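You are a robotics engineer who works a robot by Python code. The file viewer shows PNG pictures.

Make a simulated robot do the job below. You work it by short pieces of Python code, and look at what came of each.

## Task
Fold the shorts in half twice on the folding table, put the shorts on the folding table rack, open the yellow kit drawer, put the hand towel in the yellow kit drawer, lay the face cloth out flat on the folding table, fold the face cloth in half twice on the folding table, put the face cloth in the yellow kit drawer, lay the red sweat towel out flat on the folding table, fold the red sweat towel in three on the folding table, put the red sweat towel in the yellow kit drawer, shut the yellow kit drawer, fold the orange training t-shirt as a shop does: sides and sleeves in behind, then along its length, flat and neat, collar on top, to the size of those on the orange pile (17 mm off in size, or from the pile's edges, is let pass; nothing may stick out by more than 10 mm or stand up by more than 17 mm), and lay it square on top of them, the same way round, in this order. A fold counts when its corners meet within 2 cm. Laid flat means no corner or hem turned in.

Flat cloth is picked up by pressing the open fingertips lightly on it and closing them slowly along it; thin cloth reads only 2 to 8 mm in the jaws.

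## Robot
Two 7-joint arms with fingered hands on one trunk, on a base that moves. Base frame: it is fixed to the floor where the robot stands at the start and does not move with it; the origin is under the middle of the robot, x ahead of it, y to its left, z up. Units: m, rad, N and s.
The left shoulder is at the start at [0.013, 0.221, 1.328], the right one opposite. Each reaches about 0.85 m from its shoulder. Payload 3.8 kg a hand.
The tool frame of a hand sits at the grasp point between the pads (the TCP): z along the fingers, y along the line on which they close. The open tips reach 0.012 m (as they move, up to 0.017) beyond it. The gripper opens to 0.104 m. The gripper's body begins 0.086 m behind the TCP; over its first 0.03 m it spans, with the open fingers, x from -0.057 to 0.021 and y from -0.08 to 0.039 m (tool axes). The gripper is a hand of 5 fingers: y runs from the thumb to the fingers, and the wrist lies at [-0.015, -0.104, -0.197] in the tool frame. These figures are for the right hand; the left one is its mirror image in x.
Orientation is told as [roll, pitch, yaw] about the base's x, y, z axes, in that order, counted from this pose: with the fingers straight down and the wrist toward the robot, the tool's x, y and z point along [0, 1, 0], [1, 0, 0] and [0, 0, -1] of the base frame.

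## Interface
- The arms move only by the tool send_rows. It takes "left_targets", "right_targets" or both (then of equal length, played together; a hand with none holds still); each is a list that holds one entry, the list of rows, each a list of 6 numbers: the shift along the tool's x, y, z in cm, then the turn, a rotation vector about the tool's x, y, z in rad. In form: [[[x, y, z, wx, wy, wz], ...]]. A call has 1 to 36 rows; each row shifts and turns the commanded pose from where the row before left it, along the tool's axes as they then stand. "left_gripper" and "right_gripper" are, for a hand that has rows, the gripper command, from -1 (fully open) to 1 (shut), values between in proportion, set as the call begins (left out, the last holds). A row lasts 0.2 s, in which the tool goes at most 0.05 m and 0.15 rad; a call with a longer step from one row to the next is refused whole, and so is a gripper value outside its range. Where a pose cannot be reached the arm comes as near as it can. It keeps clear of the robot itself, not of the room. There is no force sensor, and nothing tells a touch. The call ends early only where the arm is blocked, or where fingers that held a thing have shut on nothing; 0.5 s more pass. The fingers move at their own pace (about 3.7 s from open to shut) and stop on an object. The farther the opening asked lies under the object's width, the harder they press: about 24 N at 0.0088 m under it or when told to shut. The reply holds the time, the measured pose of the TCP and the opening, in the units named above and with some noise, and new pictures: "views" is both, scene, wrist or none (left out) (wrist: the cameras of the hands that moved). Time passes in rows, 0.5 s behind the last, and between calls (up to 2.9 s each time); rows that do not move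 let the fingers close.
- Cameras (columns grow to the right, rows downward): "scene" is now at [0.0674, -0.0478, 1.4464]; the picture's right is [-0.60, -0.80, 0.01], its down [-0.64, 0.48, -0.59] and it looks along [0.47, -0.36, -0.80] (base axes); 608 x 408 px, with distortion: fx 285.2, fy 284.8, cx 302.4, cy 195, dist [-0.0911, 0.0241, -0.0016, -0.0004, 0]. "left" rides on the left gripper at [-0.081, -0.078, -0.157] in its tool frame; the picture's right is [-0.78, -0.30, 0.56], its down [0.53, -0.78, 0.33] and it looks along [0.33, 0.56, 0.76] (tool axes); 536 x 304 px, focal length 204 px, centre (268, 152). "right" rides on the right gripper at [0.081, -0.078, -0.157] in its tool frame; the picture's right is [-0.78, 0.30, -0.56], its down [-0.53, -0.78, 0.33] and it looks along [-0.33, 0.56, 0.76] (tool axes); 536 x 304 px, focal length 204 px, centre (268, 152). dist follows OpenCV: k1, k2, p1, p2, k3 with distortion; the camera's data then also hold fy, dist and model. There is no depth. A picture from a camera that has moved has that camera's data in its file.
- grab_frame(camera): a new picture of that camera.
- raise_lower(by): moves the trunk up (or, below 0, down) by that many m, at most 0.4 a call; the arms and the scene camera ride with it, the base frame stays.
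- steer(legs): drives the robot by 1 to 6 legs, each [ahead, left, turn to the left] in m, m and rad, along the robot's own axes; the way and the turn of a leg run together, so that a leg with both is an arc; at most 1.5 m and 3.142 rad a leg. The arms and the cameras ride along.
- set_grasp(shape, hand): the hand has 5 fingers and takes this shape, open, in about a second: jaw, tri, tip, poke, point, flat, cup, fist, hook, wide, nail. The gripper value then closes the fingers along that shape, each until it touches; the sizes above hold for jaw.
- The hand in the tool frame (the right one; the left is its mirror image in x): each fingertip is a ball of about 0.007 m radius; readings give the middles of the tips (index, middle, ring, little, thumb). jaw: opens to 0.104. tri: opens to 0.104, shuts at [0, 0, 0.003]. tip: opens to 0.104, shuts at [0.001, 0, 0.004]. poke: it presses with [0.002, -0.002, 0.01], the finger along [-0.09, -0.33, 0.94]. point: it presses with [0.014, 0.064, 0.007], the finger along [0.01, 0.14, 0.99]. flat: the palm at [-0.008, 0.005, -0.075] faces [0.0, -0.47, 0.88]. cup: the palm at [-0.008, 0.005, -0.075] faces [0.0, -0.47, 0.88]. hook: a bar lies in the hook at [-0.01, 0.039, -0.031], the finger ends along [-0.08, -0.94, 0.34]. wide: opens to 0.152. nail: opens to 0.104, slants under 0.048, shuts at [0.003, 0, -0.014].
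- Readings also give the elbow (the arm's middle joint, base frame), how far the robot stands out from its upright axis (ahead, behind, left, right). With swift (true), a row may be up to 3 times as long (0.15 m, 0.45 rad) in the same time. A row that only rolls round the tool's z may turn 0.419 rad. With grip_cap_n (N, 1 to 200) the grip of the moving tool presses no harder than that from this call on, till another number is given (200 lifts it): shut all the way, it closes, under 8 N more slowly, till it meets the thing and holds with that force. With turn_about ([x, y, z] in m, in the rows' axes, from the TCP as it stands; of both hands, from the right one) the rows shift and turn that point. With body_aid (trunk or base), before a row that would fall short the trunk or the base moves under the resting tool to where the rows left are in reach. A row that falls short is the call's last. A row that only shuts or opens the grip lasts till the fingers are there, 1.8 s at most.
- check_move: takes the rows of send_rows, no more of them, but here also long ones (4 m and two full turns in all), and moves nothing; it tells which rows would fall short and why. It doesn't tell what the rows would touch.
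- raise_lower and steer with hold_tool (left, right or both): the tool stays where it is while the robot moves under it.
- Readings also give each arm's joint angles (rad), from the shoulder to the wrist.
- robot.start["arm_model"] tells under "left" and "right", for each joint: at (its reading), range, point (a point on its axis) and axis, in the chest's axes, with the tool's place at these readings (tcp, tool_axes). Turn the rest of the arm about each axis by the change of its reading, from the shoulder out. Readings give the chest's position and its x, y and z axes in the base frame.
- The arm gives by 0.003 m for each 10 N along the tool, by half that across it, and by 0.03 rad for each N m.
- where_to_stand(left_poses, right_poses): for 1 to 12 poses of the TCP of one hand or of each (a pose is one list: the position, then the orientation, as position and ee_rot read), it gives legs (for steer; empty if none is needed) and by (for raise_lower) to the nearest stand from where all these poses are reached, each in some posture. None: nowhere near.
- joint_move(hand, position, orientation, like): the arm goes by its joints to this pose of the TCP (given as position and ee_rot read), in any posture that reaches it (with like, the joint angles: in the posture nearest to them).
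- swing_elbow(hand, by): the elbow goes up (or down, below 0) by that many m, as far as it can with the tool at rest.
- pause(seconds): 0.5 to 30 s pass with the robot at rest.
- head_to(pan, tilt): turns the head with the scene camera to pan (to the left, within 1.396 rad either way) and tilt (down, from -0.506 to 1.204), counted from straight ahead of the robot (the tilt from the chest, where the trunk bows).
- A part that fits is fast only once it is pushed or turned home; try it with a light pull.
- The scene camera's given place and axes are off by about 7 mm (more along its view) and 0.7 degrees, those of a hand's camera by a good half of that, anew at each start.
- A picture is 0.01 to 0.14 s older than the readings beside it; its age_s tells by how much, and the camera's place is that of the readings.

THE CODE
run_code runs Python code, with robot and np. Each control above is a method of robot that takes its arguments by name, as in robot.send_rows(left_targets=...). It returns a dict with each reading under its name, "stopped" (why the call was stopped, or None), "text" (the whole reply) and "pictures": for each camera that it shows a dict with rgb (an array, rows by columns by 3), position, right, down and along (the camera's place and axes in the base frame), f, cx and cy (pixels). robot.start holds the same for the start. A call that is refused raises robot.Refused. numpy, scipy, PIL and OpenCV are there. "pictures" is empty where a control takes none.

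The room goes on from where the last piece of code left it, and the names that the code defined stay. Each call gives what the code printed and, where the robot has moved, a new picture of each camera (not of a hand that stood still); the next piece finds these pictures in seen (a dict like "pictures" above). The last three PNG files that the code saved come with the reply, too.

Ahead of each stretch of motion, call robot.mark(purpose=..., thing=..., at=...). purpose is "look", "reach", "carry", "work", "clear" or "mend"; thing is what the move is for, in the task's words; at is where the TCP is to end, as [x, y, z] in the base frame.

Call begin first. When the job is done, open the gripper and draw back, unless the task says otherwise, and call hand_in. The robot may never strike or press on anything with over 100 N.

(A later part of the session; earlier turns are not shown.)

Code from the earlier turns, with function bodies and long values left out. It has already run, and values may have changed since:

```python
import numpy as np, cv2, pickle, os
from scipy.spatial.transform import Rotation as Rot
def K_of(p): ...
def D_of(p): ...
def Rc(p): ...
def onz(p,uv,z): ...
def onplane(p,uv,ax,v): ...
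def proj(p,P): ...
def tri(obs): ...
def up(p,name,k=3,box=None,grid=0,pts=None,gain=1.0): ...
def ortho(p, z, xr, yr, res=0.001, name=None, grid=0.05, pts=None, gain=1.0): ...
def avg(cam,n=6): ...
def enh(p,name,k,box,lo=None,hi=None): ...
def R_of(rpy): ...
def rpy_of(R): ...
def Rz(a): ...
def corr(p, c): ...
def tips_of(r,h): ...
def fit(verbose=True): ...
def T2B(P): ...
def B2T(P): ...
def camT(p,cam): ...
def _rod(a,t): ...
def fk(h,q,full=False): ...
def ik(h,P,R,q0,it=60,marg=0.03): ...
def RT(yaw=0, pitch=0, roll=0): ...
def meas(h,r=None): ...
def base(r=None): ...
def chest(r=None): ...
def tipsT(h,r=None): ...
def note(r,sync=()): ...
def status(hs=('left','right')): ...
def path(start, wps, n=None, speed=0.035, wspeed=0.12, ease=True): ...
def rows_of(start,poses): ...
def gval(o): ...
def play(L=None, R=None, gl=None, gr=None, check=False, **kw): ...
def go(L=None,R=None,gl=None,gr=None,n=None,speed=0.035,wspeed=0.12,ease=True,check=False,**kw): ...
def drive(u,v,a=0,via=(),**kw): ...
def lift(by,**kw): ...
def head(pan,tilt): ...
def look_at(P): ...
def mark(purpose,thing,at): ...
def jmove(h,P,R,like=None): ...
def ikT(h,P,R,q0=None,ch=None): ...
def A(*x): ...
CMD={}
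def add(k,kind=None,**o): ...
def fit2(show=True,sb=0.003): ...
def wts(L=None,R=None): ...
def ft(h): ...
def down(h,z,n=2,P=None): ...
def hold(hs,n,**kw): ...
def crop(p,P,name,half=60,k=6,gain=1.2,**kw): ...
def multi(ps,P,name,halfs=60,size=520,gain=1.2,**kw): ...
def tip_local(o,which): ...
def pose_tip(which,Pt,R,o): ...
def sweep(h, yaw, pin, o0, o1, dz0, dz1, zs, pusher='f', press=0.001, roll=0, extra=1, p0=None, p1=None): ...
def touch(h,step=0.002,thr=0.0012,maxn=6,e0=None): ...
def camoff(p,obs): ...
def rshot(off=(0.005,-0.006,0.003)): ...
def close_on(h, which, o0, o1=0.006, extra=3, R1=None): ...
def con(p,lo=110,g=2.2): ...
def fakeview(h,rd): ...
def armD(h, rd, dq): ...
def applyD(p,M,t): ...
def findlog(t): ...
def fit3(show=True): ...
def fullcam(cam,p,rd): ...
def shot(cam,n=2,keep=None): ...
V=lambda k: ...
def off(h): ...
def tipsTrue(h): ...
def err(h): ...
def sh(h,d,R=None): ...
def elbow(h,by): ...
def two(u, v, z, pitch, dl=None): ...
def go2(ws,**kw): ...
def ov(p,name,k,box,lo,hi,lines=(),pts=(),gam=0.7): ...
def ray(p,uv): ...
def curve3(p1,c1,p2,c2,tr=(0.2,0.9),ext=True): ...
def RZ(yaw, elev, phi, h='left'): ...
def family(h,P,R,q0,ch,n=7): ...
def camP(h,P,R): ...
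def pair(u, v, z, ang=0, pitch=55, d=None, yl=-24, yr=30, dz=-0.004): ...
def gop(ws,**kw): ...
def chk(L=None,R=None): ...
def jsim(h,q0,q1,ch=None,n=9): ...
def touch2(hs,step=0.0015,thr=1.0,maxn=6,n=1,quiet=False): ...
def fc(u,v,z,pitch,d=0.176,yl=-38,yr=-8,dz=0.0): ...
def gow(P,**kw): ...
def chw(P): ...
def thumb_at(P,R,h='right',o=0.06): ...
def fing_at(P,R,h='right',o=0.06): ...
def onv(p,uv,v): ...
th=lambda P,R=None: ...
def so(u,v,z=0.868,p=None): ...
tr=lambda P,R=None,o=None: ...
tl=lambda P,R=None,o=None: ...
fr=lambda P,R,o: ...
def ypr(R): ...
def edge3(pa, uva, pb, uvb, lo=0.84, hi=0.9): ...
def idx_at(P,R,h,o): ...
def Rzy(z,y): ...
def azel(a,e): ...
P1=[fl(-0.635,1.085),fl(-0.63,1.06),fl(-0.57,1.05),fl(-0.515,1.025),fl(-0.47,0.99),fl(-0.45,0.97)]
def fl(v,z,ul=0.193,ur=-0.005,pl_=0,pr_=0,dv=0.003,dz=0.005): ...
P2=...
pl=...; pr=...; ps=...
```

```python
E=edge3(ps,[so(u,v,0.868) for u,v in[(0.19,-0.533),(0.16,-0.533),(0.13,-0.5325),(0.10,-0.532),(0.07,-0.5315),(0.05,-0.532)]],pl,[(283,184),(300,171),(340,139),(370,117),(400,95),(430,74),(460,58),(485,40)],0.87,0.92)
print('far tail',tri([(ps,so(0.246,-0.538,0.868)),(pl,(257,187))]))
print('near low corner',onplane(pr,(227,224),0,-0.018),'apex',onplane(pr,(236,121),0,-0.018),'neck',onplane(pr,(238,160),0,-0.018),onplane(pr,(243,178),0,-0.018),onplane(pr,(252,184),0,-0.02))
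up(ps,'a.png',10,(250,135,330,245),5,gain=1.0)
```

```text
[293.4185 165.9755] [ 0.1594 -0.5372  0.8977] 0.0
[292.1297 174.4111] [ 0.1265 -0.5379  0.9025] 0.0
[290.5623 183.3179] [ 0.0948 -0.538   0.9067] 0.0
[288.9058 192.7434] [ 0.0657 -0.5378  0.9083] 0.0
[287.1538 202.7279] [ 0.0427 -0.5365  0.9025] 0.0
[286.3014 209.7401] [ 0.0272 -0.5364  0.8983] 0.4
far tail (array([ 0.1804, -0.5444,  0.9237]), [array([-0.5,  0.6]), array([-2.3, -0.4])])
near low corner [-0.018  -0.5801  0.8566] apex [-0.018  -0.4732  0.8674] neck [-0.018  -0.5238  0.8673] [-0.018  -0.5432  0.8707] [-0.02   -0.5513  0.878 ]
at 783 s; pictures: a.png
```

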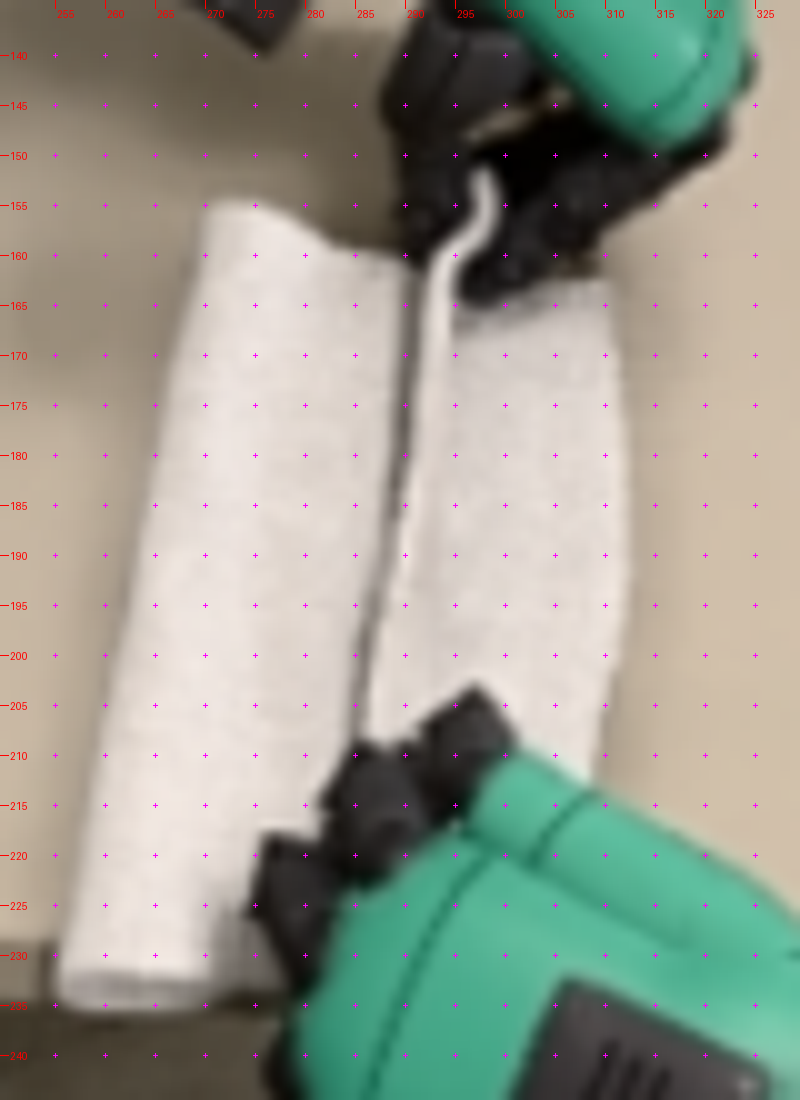

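```python
P3=[fl(-0.5565,0.880,pl_=-20,pr_=25,ul=0.194,ur=-0.004)]
P4=[fl(-0.558,0.885,pl_=-12,pr_=15,ul=0.194,ur=-0.004),fl(-0.561,0.893,pl_=-5,pr_=6,ul=0.194,ur=-0.004),fl(-0.563,0.905,pl_=-3,pr_=4,ul=0.194,ur=-0.004)]
WL=[(A(0.19,-0.55,0.95),RT(-88,2,8)),(A(0.13,-0.44,0.97),RT(-70,18,0))]
WR=[(A(-0.01,-0.58,0.94),RT(80,10,-42)),(A(-0.02,-0.68,0.96),RT(55,35,-15))]
if chw(P3+P4):
    gow(P3,n=4)
    mark('clear','face cloth',WR[-1][0])
    gow(P4,n=9,gl=gval(0.055),gr=gval(0.055),ease=False)
    if chk(L=WL,R=WR): go(L=WL,R=WR,speed=0.03,gl=gval(0.04),gr=gval(0.045))
    status()
    ps=shot('scene',4); pl=shot('left',3); pr=shot('right',3)
    ortho(ps,0.866,(-0.06,0.26),(-0.66,-0.42),0.0003,'a.png',0.02); up(pl,'b.png',3); up(pr,'c.png',3)
```

```text
every row is in reach
every row is in reach
t 789.4 base [-0.4351 -0.6093  0.0045] chest [-0.4507 -0.6117  1.2428] trunk [-0.314, 0.142] out [0.63, 0.34, 0.5, 0.55]
  left [ 0.129  -0.4403  0.9707] err [-1.0236 -0.3214  0.7   ] mm [ 0.002 -0.004 -0.003] open 0.0396 q [1.082, 0.862, -1.082, 1.339, 2.047, -0.969, -1.115] elb [-0.2259 -0.185   1.144 ]
  right [-0.022  -0.6795  0.9616] err [-1.9908  0.5262  1.6   ] mm [0.001 0.002 0.   ] open 0.0444 q [0.681, 1.21, -1.241, 2.316, -0.316, -0.375, 1.138] elb [-0.3265 -1.0951  1.1409]
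at 789 s; pictures: scene, right, left, a.png, b.png, c.png
```

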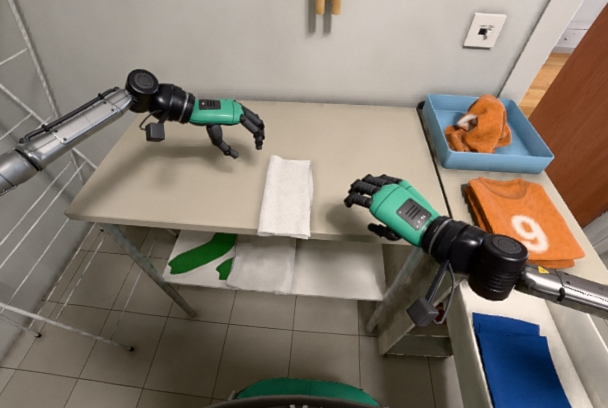

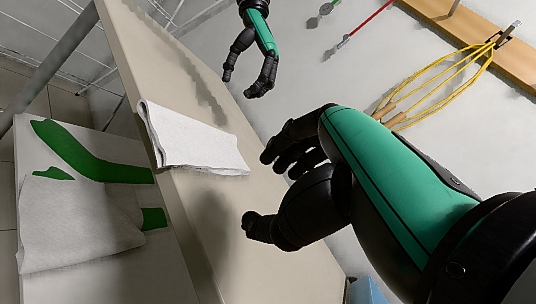

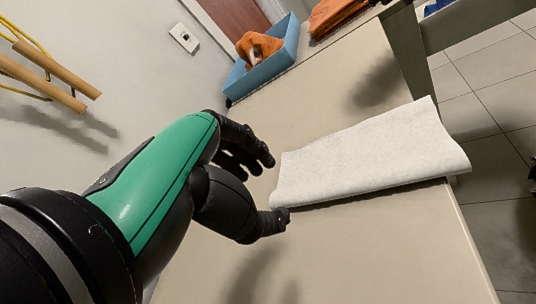

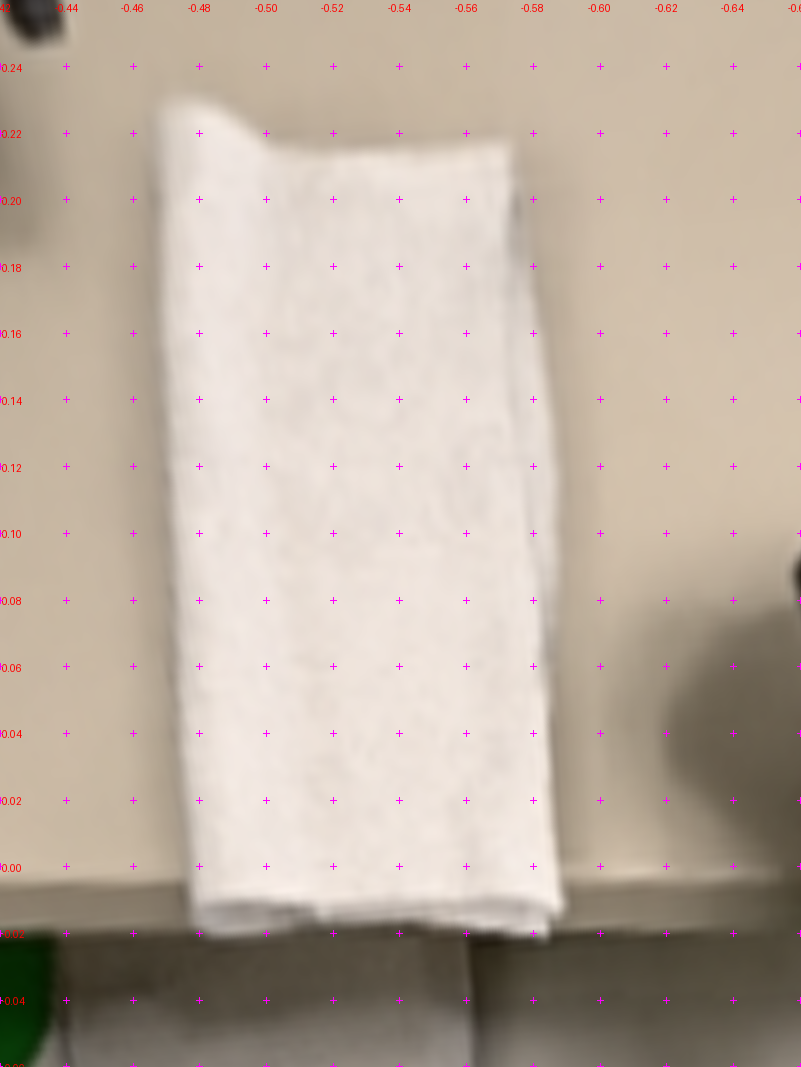

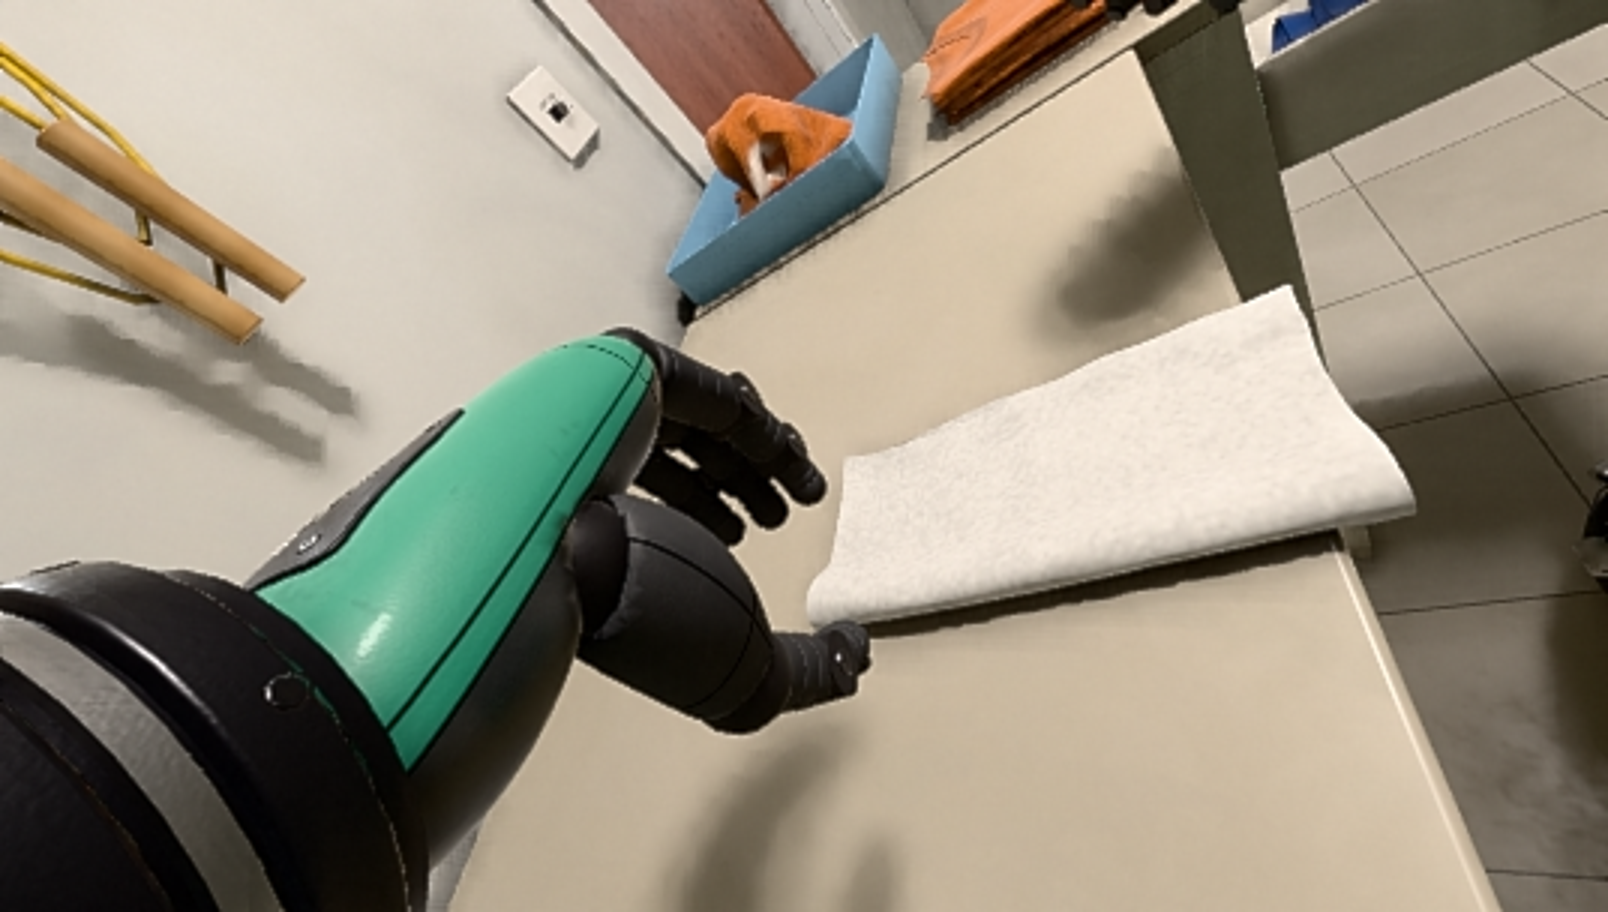

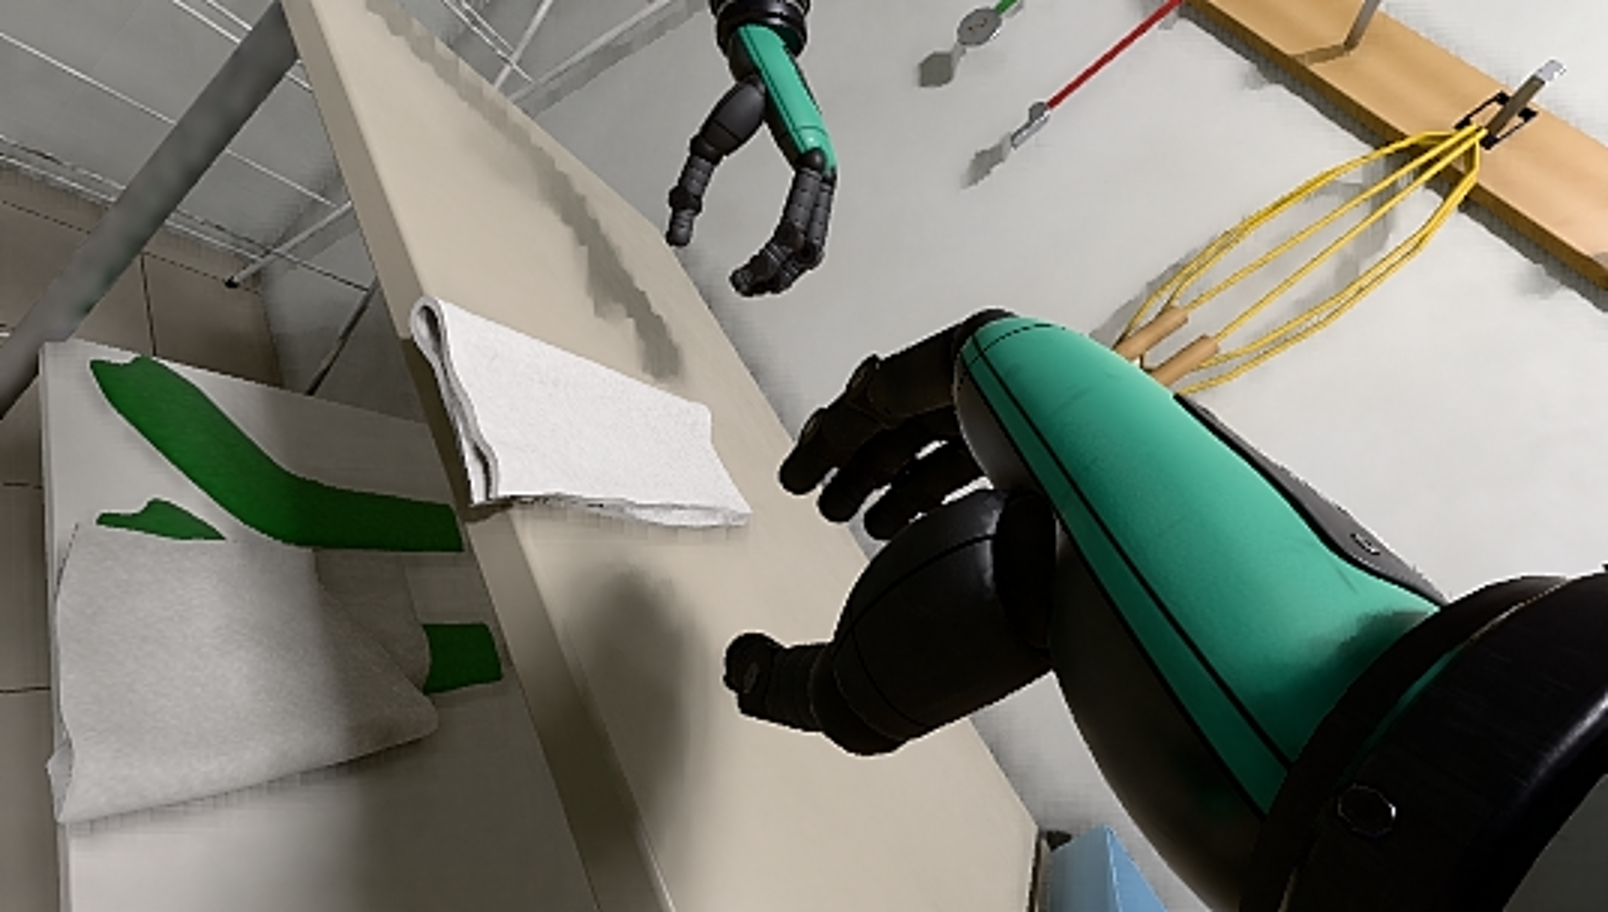

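```python
def Rfold(R,yaw,th):
    # turn about the horizontal axis across a strip that runs along yaw; th>0 lowers the pitch
    return Rot.from_rotvec(np.radians(th)*A(-np.sin(np.radians(yaw)),np.cos(np.radians(yaw)),0)).as_matrix()@R
for yaw,pit in[(5,55),(12,55),(20,55),(12,48)]:
    R1=RT(yaw,pit); print(yaw,pit)
    W=[(A(-0.045,-0.57,0.885),RT(yaw+10,pit-5)),fing_at((-0.015,-0.536,0.888),R1,'right',0.04),fing_at((0.012,-0.535,0.874),R1,'right',0.04),fing_at((0.0,-0.535,0.874),R1,'right',0.04),
       (A(-0.01,-0.535,0.965),Rfold(R1,3,45)),(A(0.08,-0.53,0.94),Rfold(R1,3,62)),(A(0.125,-0.528,0.89),Rfold(R1,3,72))]
    chk(R=W)
```

```text
5 55
every row is in reach
12 55
every row is in reach
20 55
every row is in reach
12 48
every row is in reach
at 789 s; pictures: scene
```

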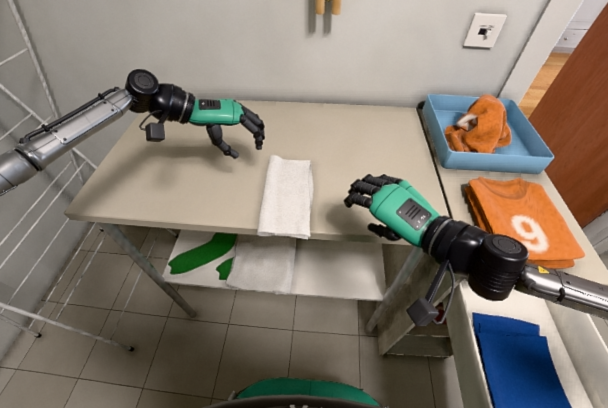

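```python
R1=RT(4,55); o=0.04
WR=[(A(-0.05,-0.58,0.89),RT(20,50)),fing_at((-0.015,-0.536,0.884),R1,'right',o),fing_at((0.008,-0.535,0.882),R1,'right',o),fing_at((0.011,-0.535,0.8765),R1,'right',o)]
WL=[(A(0.11,-0.38,0.96),RT(-72,28)),(A(0.10,-0.33,0.94),RT(-74,38)),(A(0.10,-0.32,0.93),RT(-75,42)),(A(0.10,-0.318,0.928),RT(-75,42))]
if chk(L=WL,R=WR):
    mark('reach','face cloth',WR[-1][0])
    go(L=WL,R=WR,speed=0.02,gr=gval(o))
    touch2(['right'],0.0015,1.0,5)
    status(); print(tipsTrue('right'))
    ps=shot('scene',3); pl=shot('left',3); pr=shot('right',3)
    up(pl,'b.png',6,(280,90,440,200),10); up(pr,'c.png',6,(180,120,340,260),10,gain=1.3)
```

```text
every row is in reach
[('r', np.float64(0.8531), np.float64(1.6))]
[('r', np.float64(0.8516), np.float64(1.6))]
[('r', np.float64(0.8501), np.float64(1.3))]
[('r', np.float64(0.8486), np.float64(1.4))]
[('r', np.float64(0.8471), np.float64(2.2))]
t 795.4 base [-0.4351 -0.6094  0.0045] chest [-0.4514 -0.6115  1.2432] trunk [-0.314, 0.142] out [0.59, 0.34, 0.55, 0.35]
  left [ 0.0986 -0.3176  0.9288] err [-1.4386  0.419   0.8   ] mm [ 0.003 -0.001  0.002] open 0.0396 q [0.843, 0.817, -0.808, 0.785, 2.519, -1.436, -1.813] elb [-0.2452 -0.1917  1.1041]
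  right [-0.0108 -0.5353  0.8493] err [-1.4061  0.5632  2.1868] mm [-0.004 -0.003 -0.002] open 0.04 q [0.225, 0.194, -1.237, 1.539, -1.459, -1.147, 1.754] elb [-0.3525 -0.8615  0.9551]
[[ 0.0095 -0.5271  0.8715]
 [ 0.011  -0.544   0.8708]
 [ 0.0084 -0.5611  0.8747]
 [ 0.001  -0.5776  0.8832]
 [-0.0225 -0.5355  0.8265]]
at 795 s; pictures: scene, right, left, b.png, c.png
```

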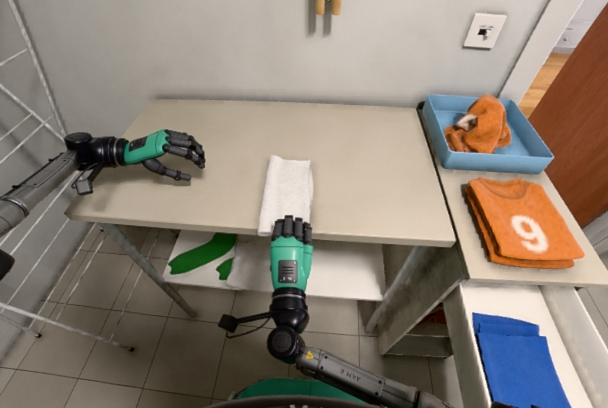

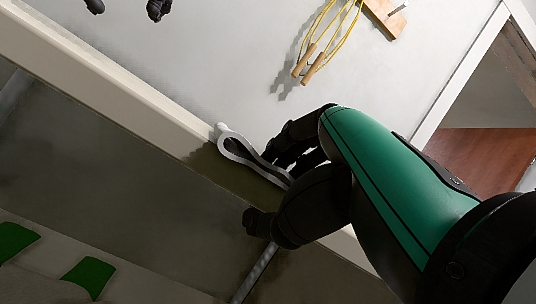

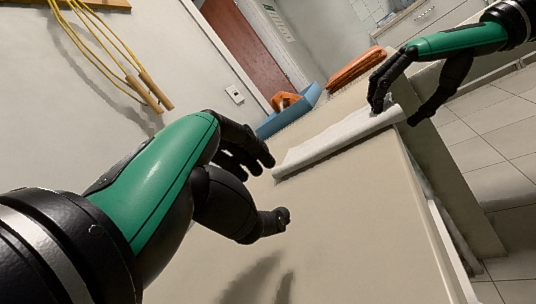

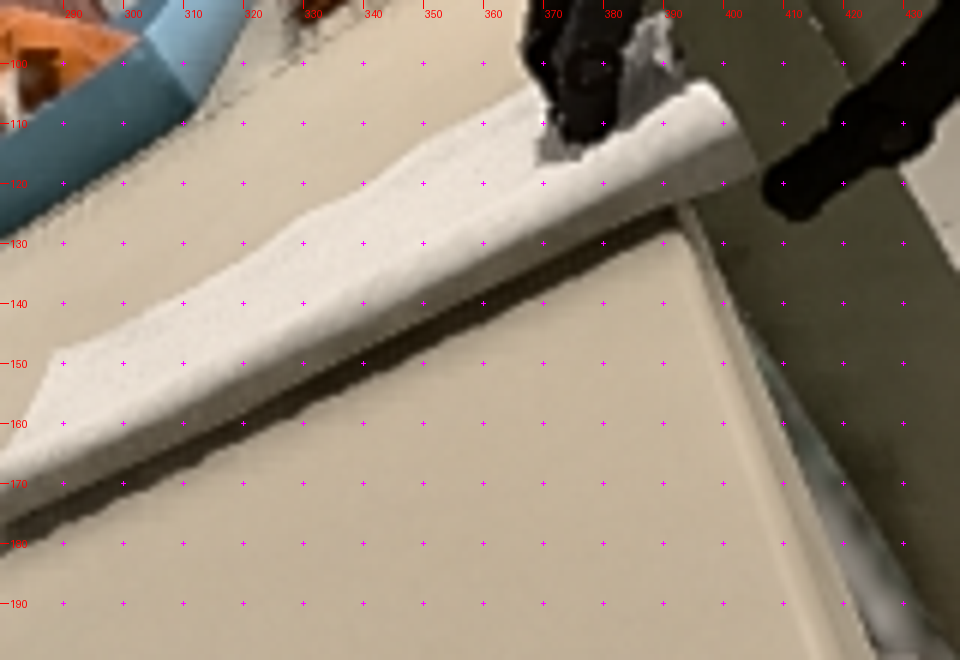

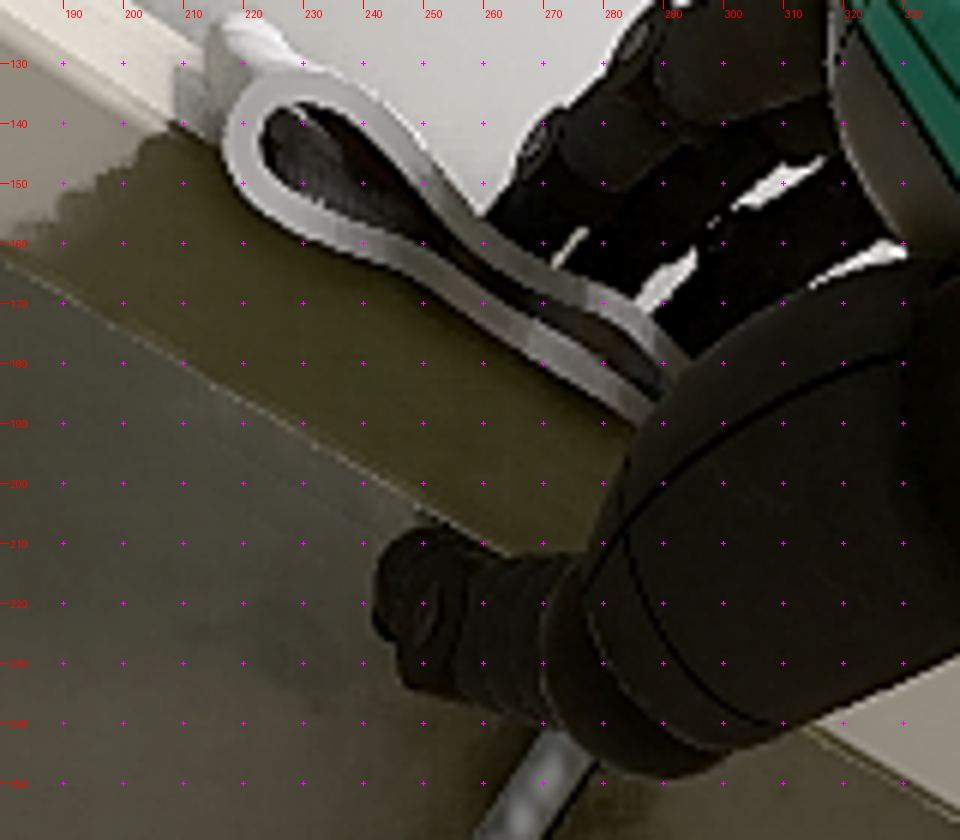

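```python
P0=CMD['right'][0]
go(R=[(P0+A(-0.010,0,0.0005),R1)],n=4)
Pp=A(-0.005,-0.5355,0.873); T6=Pp-off('right')-R1@A(0,0,0.0035)+A(0.001,0,-0.001)
P1_=CMD['right'][0]; Pa=P1_+A(0,0,0.006)
rows=[(Pa,R1)]+[(Pa+(T6-Pa)*t,R1) for t in np.linspace(1/7,1,7)]+[(T6,R1)]*3
print(P1_,T6)
play(R=rows,gr=1.0)
status(['right']); print(tipsTrue('right'))
ps=shot('scene',3); pl=shot('left',3); pr=shot('right',3)
up(pl,'b.png',6,(280,80,440,200),10); up(pr,'c.png',6,(180,120,340,260),10,gain=1.3)
```

```text
[-0.0194 -0.5359  0.8476] [-0.0085 -0.5366  0.8718]
t 799.0 base [-0.4351 -0.6093  0.0045] chest [-0.4512 -0.6115  1.2431] trunk [-0.314, 0.142] out [0.59, 0.34, 0.55, 0.35]
  right [-0.0095 -0.5359  0.8729] err [-1.0822  0.6476  1.0516] mm [-0.004 -0.003 -0.002] open 0.0 q [0.23, 0.215, -1.23, 1.63, -1.412, -1.147, 1.676] elb [-0.3505 -0.8679  0.9561]
[[-0.0036 -0.5285  0.8764]
 [-0.0011 -0.5462  0.8758]
 [-0.006  -0.5627  0.8754]
 [-0.0138 -0.5792  0.8834]
 [-0.0109 -0.5353  0.8627]]
at 799 s; pictures: scene, right, b.png, c.png
```

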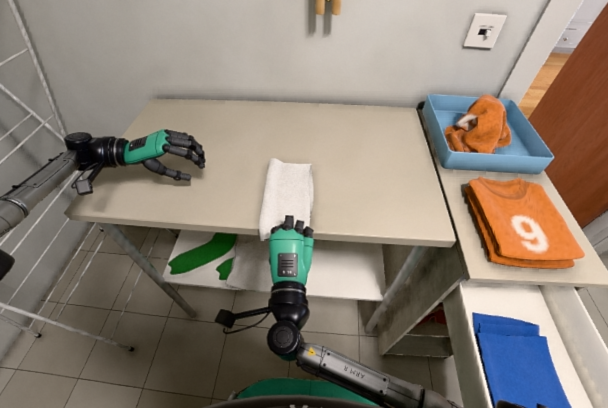

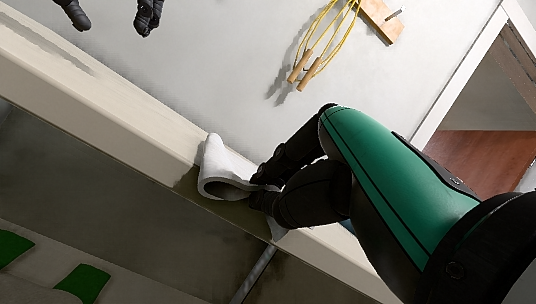

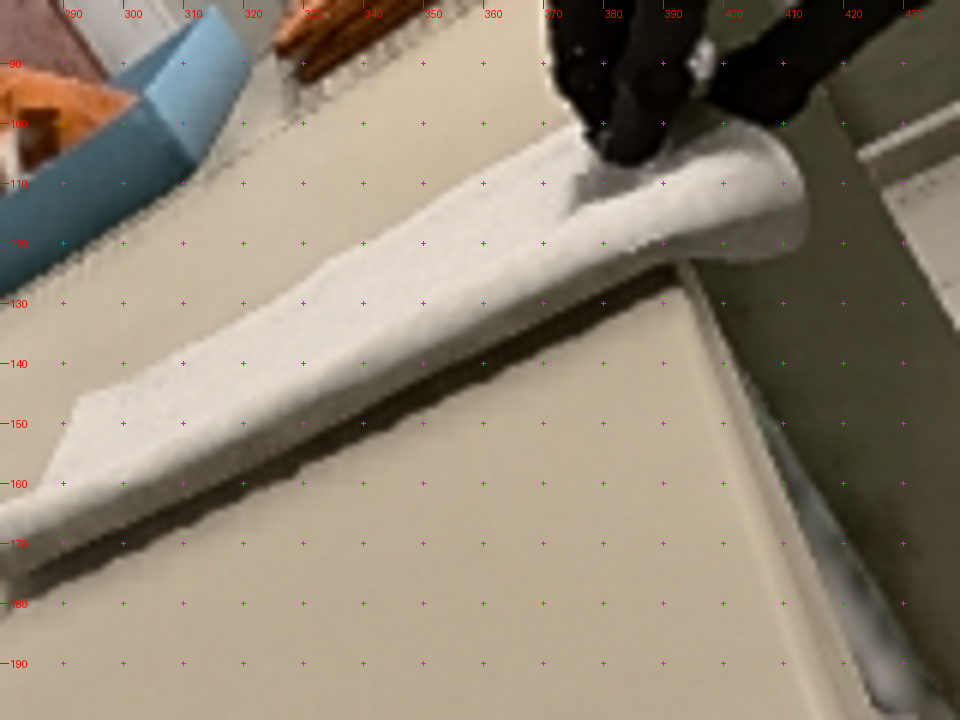

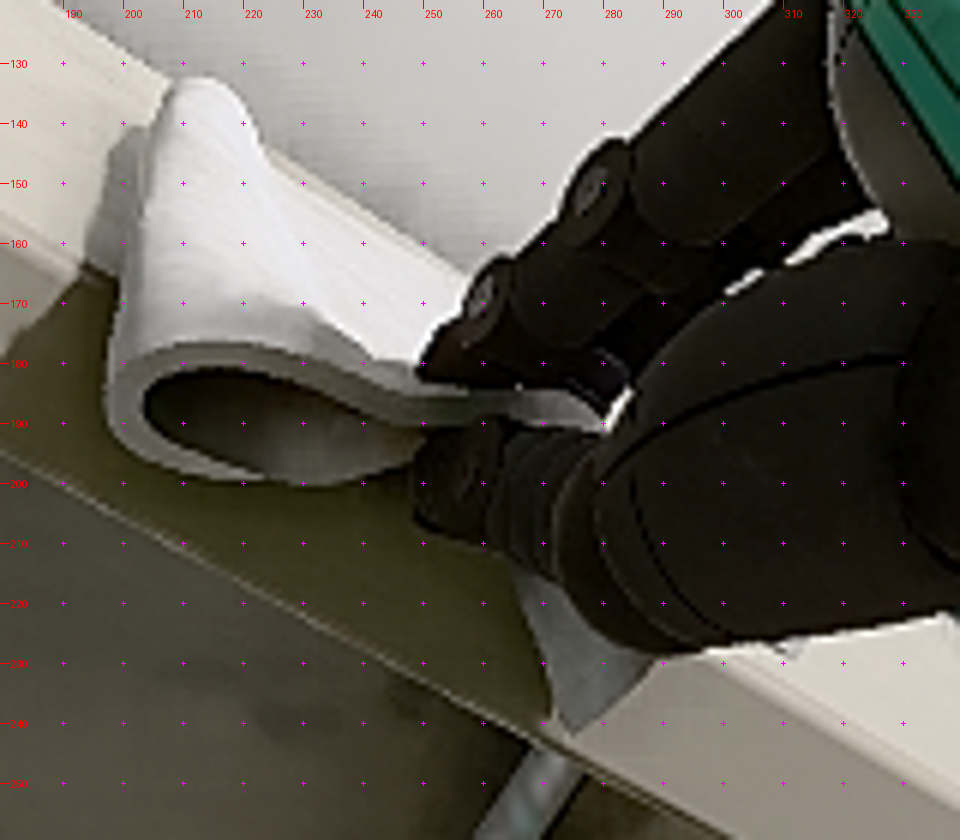

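```python
P0=CMD['right'][0]
mark('mend','face cloth',P0+A(-0.012,0,-0.002))
go(R=[(P0+A(-0.004,0,0.0),R1),(P0+A(-0.012,0,-0.002),R1)],n=8,ease=False,gr=gval(0.046))
status(['right']); print(tipsTrue('right'))
ps=shot('scene',3); pl=shot('left',3); pr=shot('right',3)
up(pl,'b.png',6,(280,80,440,200),10); up(pr,'c.png',6,(180,120,340,260),10,gain=1.3); up(ps,'a.png',10,(250,190,330,260),5)
```

```text
t 801.2 base [-0.4351 -0.6093  0.0045] chest [-0.4512 -0.6115  1.2431] trunk [-0.314, 0.142] out [0.59, 0.34, 0.55, 0.35]
  right [-0.0215 -0.5362  0.8707] err [-1.0028  0.3661  0.8516] mm [-0.004 -0.003 -0.   ] open 0.0462 q [0.209, 0.223, -1.244, 1.644, -1.431, -1.164, 1.677] elb [-0.357  -0.8698  0.9548]
[[-0.0004 -0.5283  0.8955]
 [ 0.0018 -0.545   0.895 ]
 [-0.0006 -0.5616  0.8991]
 [-0.0085 -0.5776  0.9062]
 [-0.0349 -0.536   0.8455]]
at 801 s; pictures: scene, right, b.png, c.png, a.png
```

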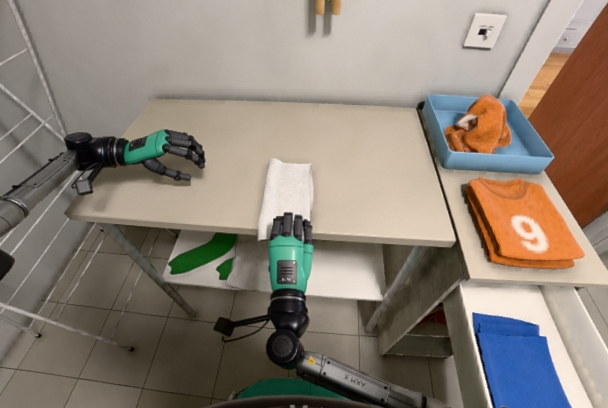

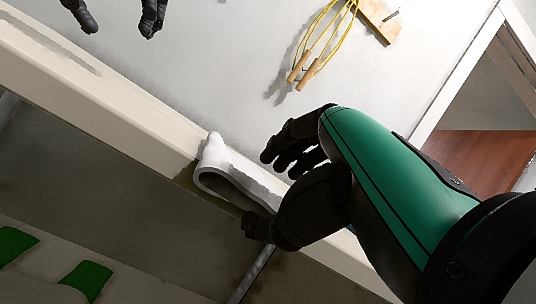

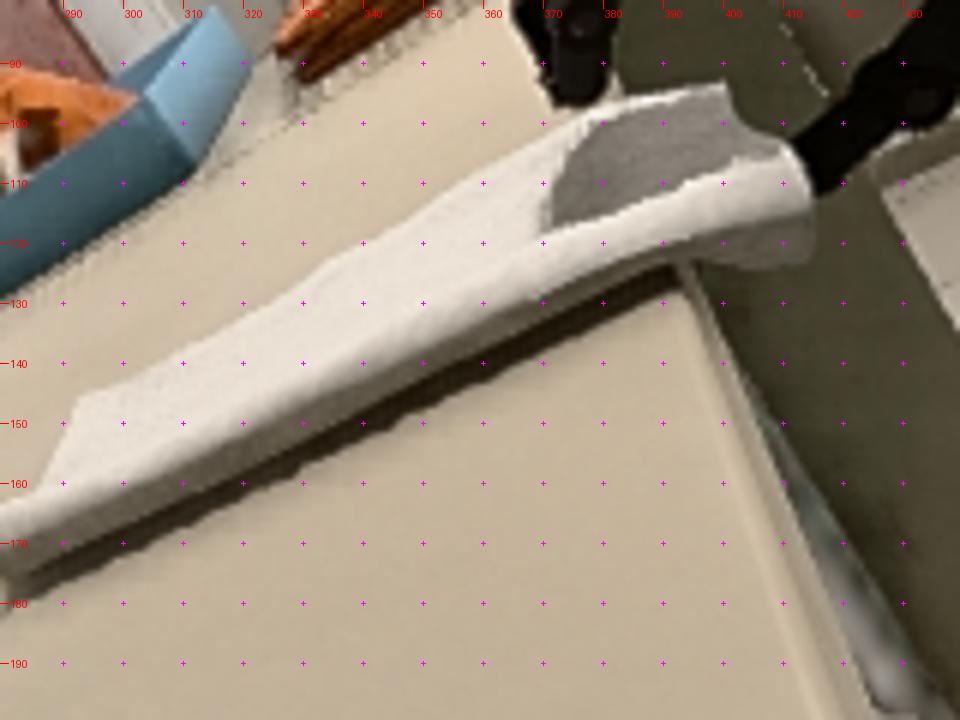

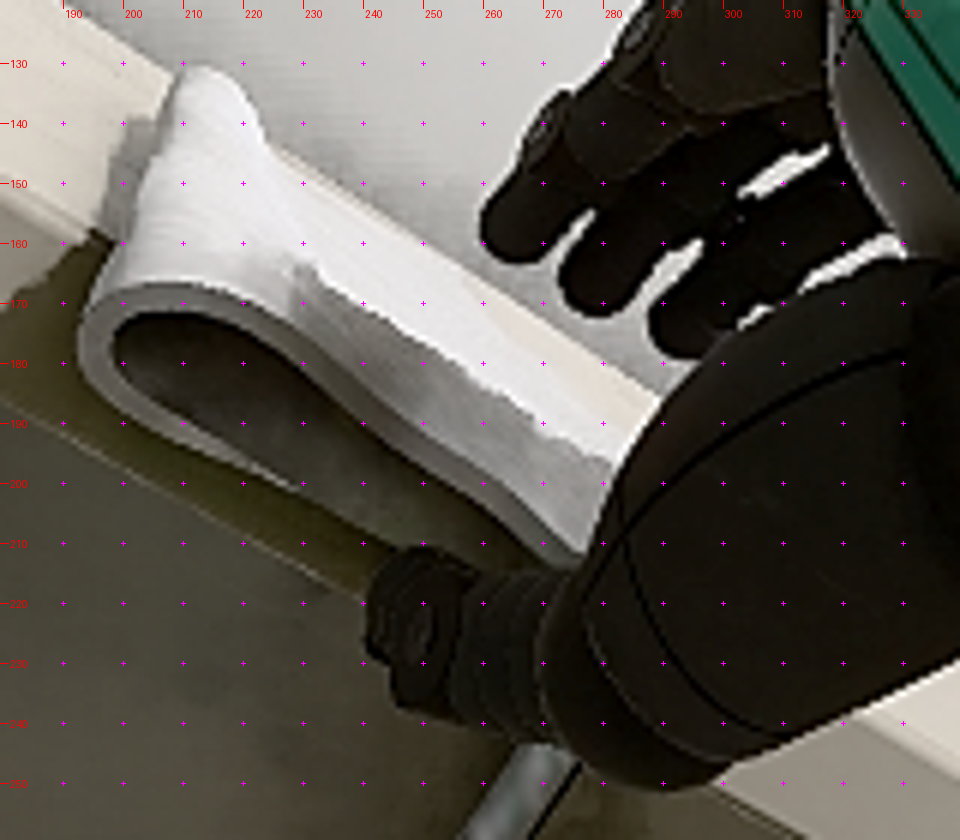

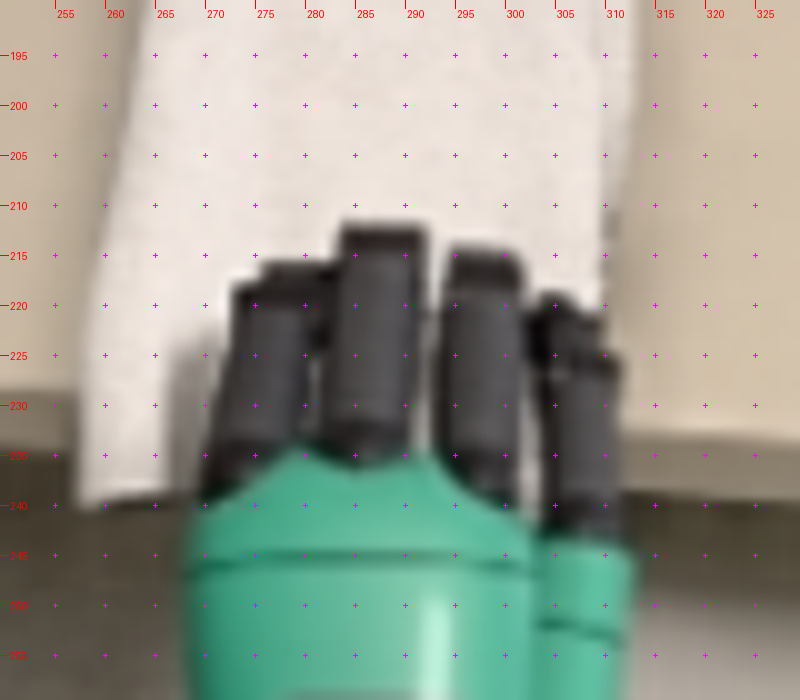

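```python
for uv in[(215,195),(230,201.5),(245,210.5),(245,192),(265,205)]:
    print(uv,[(u,np.round(onplane(pr,uv,0,u)[1:],3).tolist(),round(float(np.hypot(u,onplane(pr,uv,0,u)[2]-0.8615)),3)) for u in(-0.008,-0.014,-0.02,-0.025)])
print(tri([(ps,(257.5,240)),(pr,(192.5,178))]),pr['position'])
```

```text
(215, 195) [(-0.008, [-0.507, 0.842], 0.021), (-0.014, [-0.506, 0.844], 0.023), (-0.02, [-0.505, 0.845], 0.026), (-0.025, [-0.504, 0.847], 0.029)]
(230, 201.5) [(-0.008, [-0.522, 0.843], 0.02), (-0.014, [-0.52, 0.845], 0.022), (-0.02, [-0.519, 0.847], 0.025), (-0.025, [-0.517, 0.848], 0.028)]
(245, 210.5) [(-0.008, [-0.539, 0.843], 0.02), (-0.014, [-0.537, 0.845], 0.022), (-0.02, [-0.535, 0.847], 0.025), (-0.025, [-0.533, 0.848], 0.028)]
(245, 192) [(-0.008, [-0.529, 0.858], 0.009), (-0.014, [-0.527, 0.859], 0.014), (-0.02, [-0.525, 0.86], 0.02), (-0.025, [-0.523, 0.861], 0.025)]
(265, 205) [(-0.008, [-0.553, 0.857], 0.009), (-0.014, [-0.55, 0.859], 0.014), (-0.02, [-0.547, 0.86], 0.02), (-0.025, [-0.545, 0.861], 0.025)]
(array([-0.0225, -0.4797,  0.8494]), [array([0.8, 0.3]), array([-1.4, -1.7])]) [-0.1921 -0.4737  0.8952]
at 801 s; pictures: none, as the robot has not moved
```

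```python
o=0.046; e0=A(0.001,-0.0005,-0.001)
for pit in(72,66,60):
    R1=RT(5,pit)
    W=[thumb_at(A(-0.030,-0.536,0.828)+e0,RT(4,(pit+55)/2),'right',o),thumb_at(A(-0.0088,-0.5355,0.826)+e0,R1,'right',o)]
    if chk(R=W+[thumb_at(A(-0.0088,-0.5355,0.862)+e0,R1,'right',0.0)]): break
print(pit)
go(R=W,speed=0.012)
print(tipsTrue('right')[[0,4]],err('right'))
os_=np.clip(o-0.028*0.2*np.arange(1,10),0.002,1)
rows=[thumb_at(A(-0.0088,-0.5355,z)+e0,R1,'right',oo) for z,oo in zip(np.interp(np.arange(1,10),[0,6,9],[0.826,0.858,0.864]),os_)]
play(R=rows[:4],gr=gval(0.026))
status(['right']); print(tipsTrue('right')[[0,4]])
pr=shot('right',3); up(pr,'c.png',6,(180,120,340,260),10,gain=1.3)
```

```text
every row is in reach
72
[[ 0.0113 -0.5288  0.8834]
 [-0.007  -0.5353  0.8253]] [-0.4  0.2  0.5]
t 804.2 base [-0.4351 -0.6093  0.0045] chest [-0.4516 -0.6114  1.2431] trunk [-0.314, 0.142] out [0.59, 0.34, 0.55, 0.35]
  right [-0.0072 -0.5367  0.8631] err [-1.3788 -0.3104 -0.6637] mm [ 0.    -0.001 -0.005] open 0.0264 q [0.302, 0.161, -1.335, 1.319, -1.744, -1.311, 2.039] elb [-0.3323 -0.8509  0.9589]
[[ 0.0016 -0.5293  0.8805]
 [-0.0087 -0.5346  0.8527]]
at 805 s; pictures: scene, right, c.png
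```

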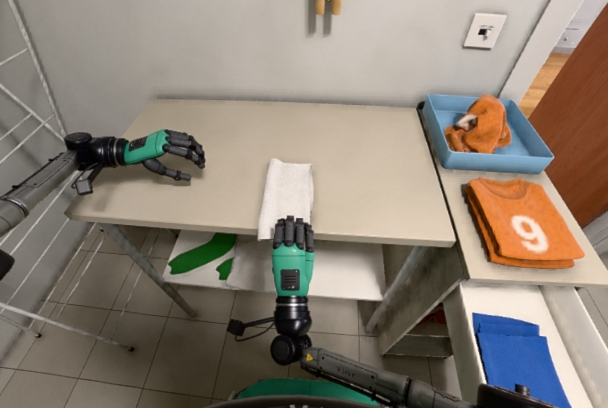

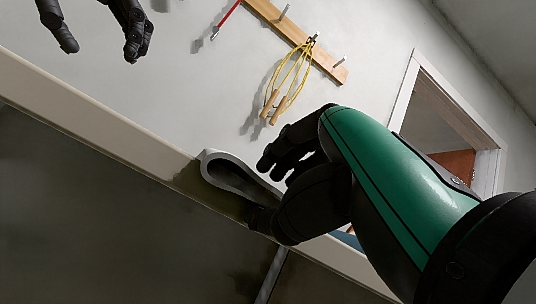

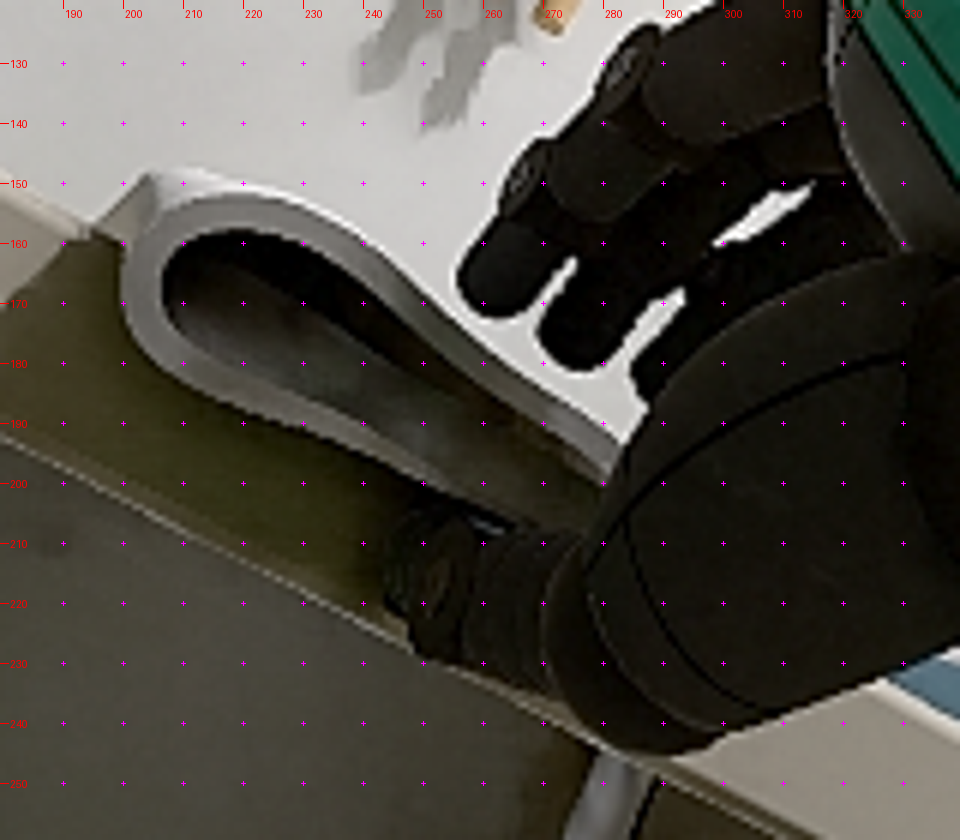

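```python
rows=[thumb_at(A(-0.0088,-0.5355,z)+e0,R1,'right',oo) for z,oo in zip([0.858,0.861,0.863,0.864,0.8645,0.8645,0.8645,0.8645],[0.022,0.016,0.011,0.006,0.002,0.002,0.002,0.002])]
mark('reach','face cloth',rows[-1][0])
play(R=rows,gr=1.0)
status(['right']); print(tipsTrue('right')[[0,1,4]])
pr=shot('right',3); pl=shot('left',3); up(pr,'c.png',6,(180,120,340,260),10,gain=1.4); up(pl,'b.png',6,(280,80,440,200),10)
```

```text
t 806.5 base [-0.4351 -0.6094  0.0045] chest [-0.4515 -0.6115  1.2431] trunk [-0.314, 0.142] out [0.59, 0.34, 0.55, 0.35]
  right [-0.0098 -0.5362  0.8709] err [-0.7992  0.5663  0.2012] mm [ 0.001 -0.003 -0.004] open 0.0 q [0.297, 0.173, -1.333, 1.36, -1.74, -1.307, 2.012] elb [-0.3339 -0.8546  0.959 ]
[[-0.0024 -0.5288  0.8757]
 [-0.0014 -0.5461  0.8752]
 [-0.0081 -0.5342  0.8617]]
at 807 s; pictures: scene, right, c.png, b.png
```

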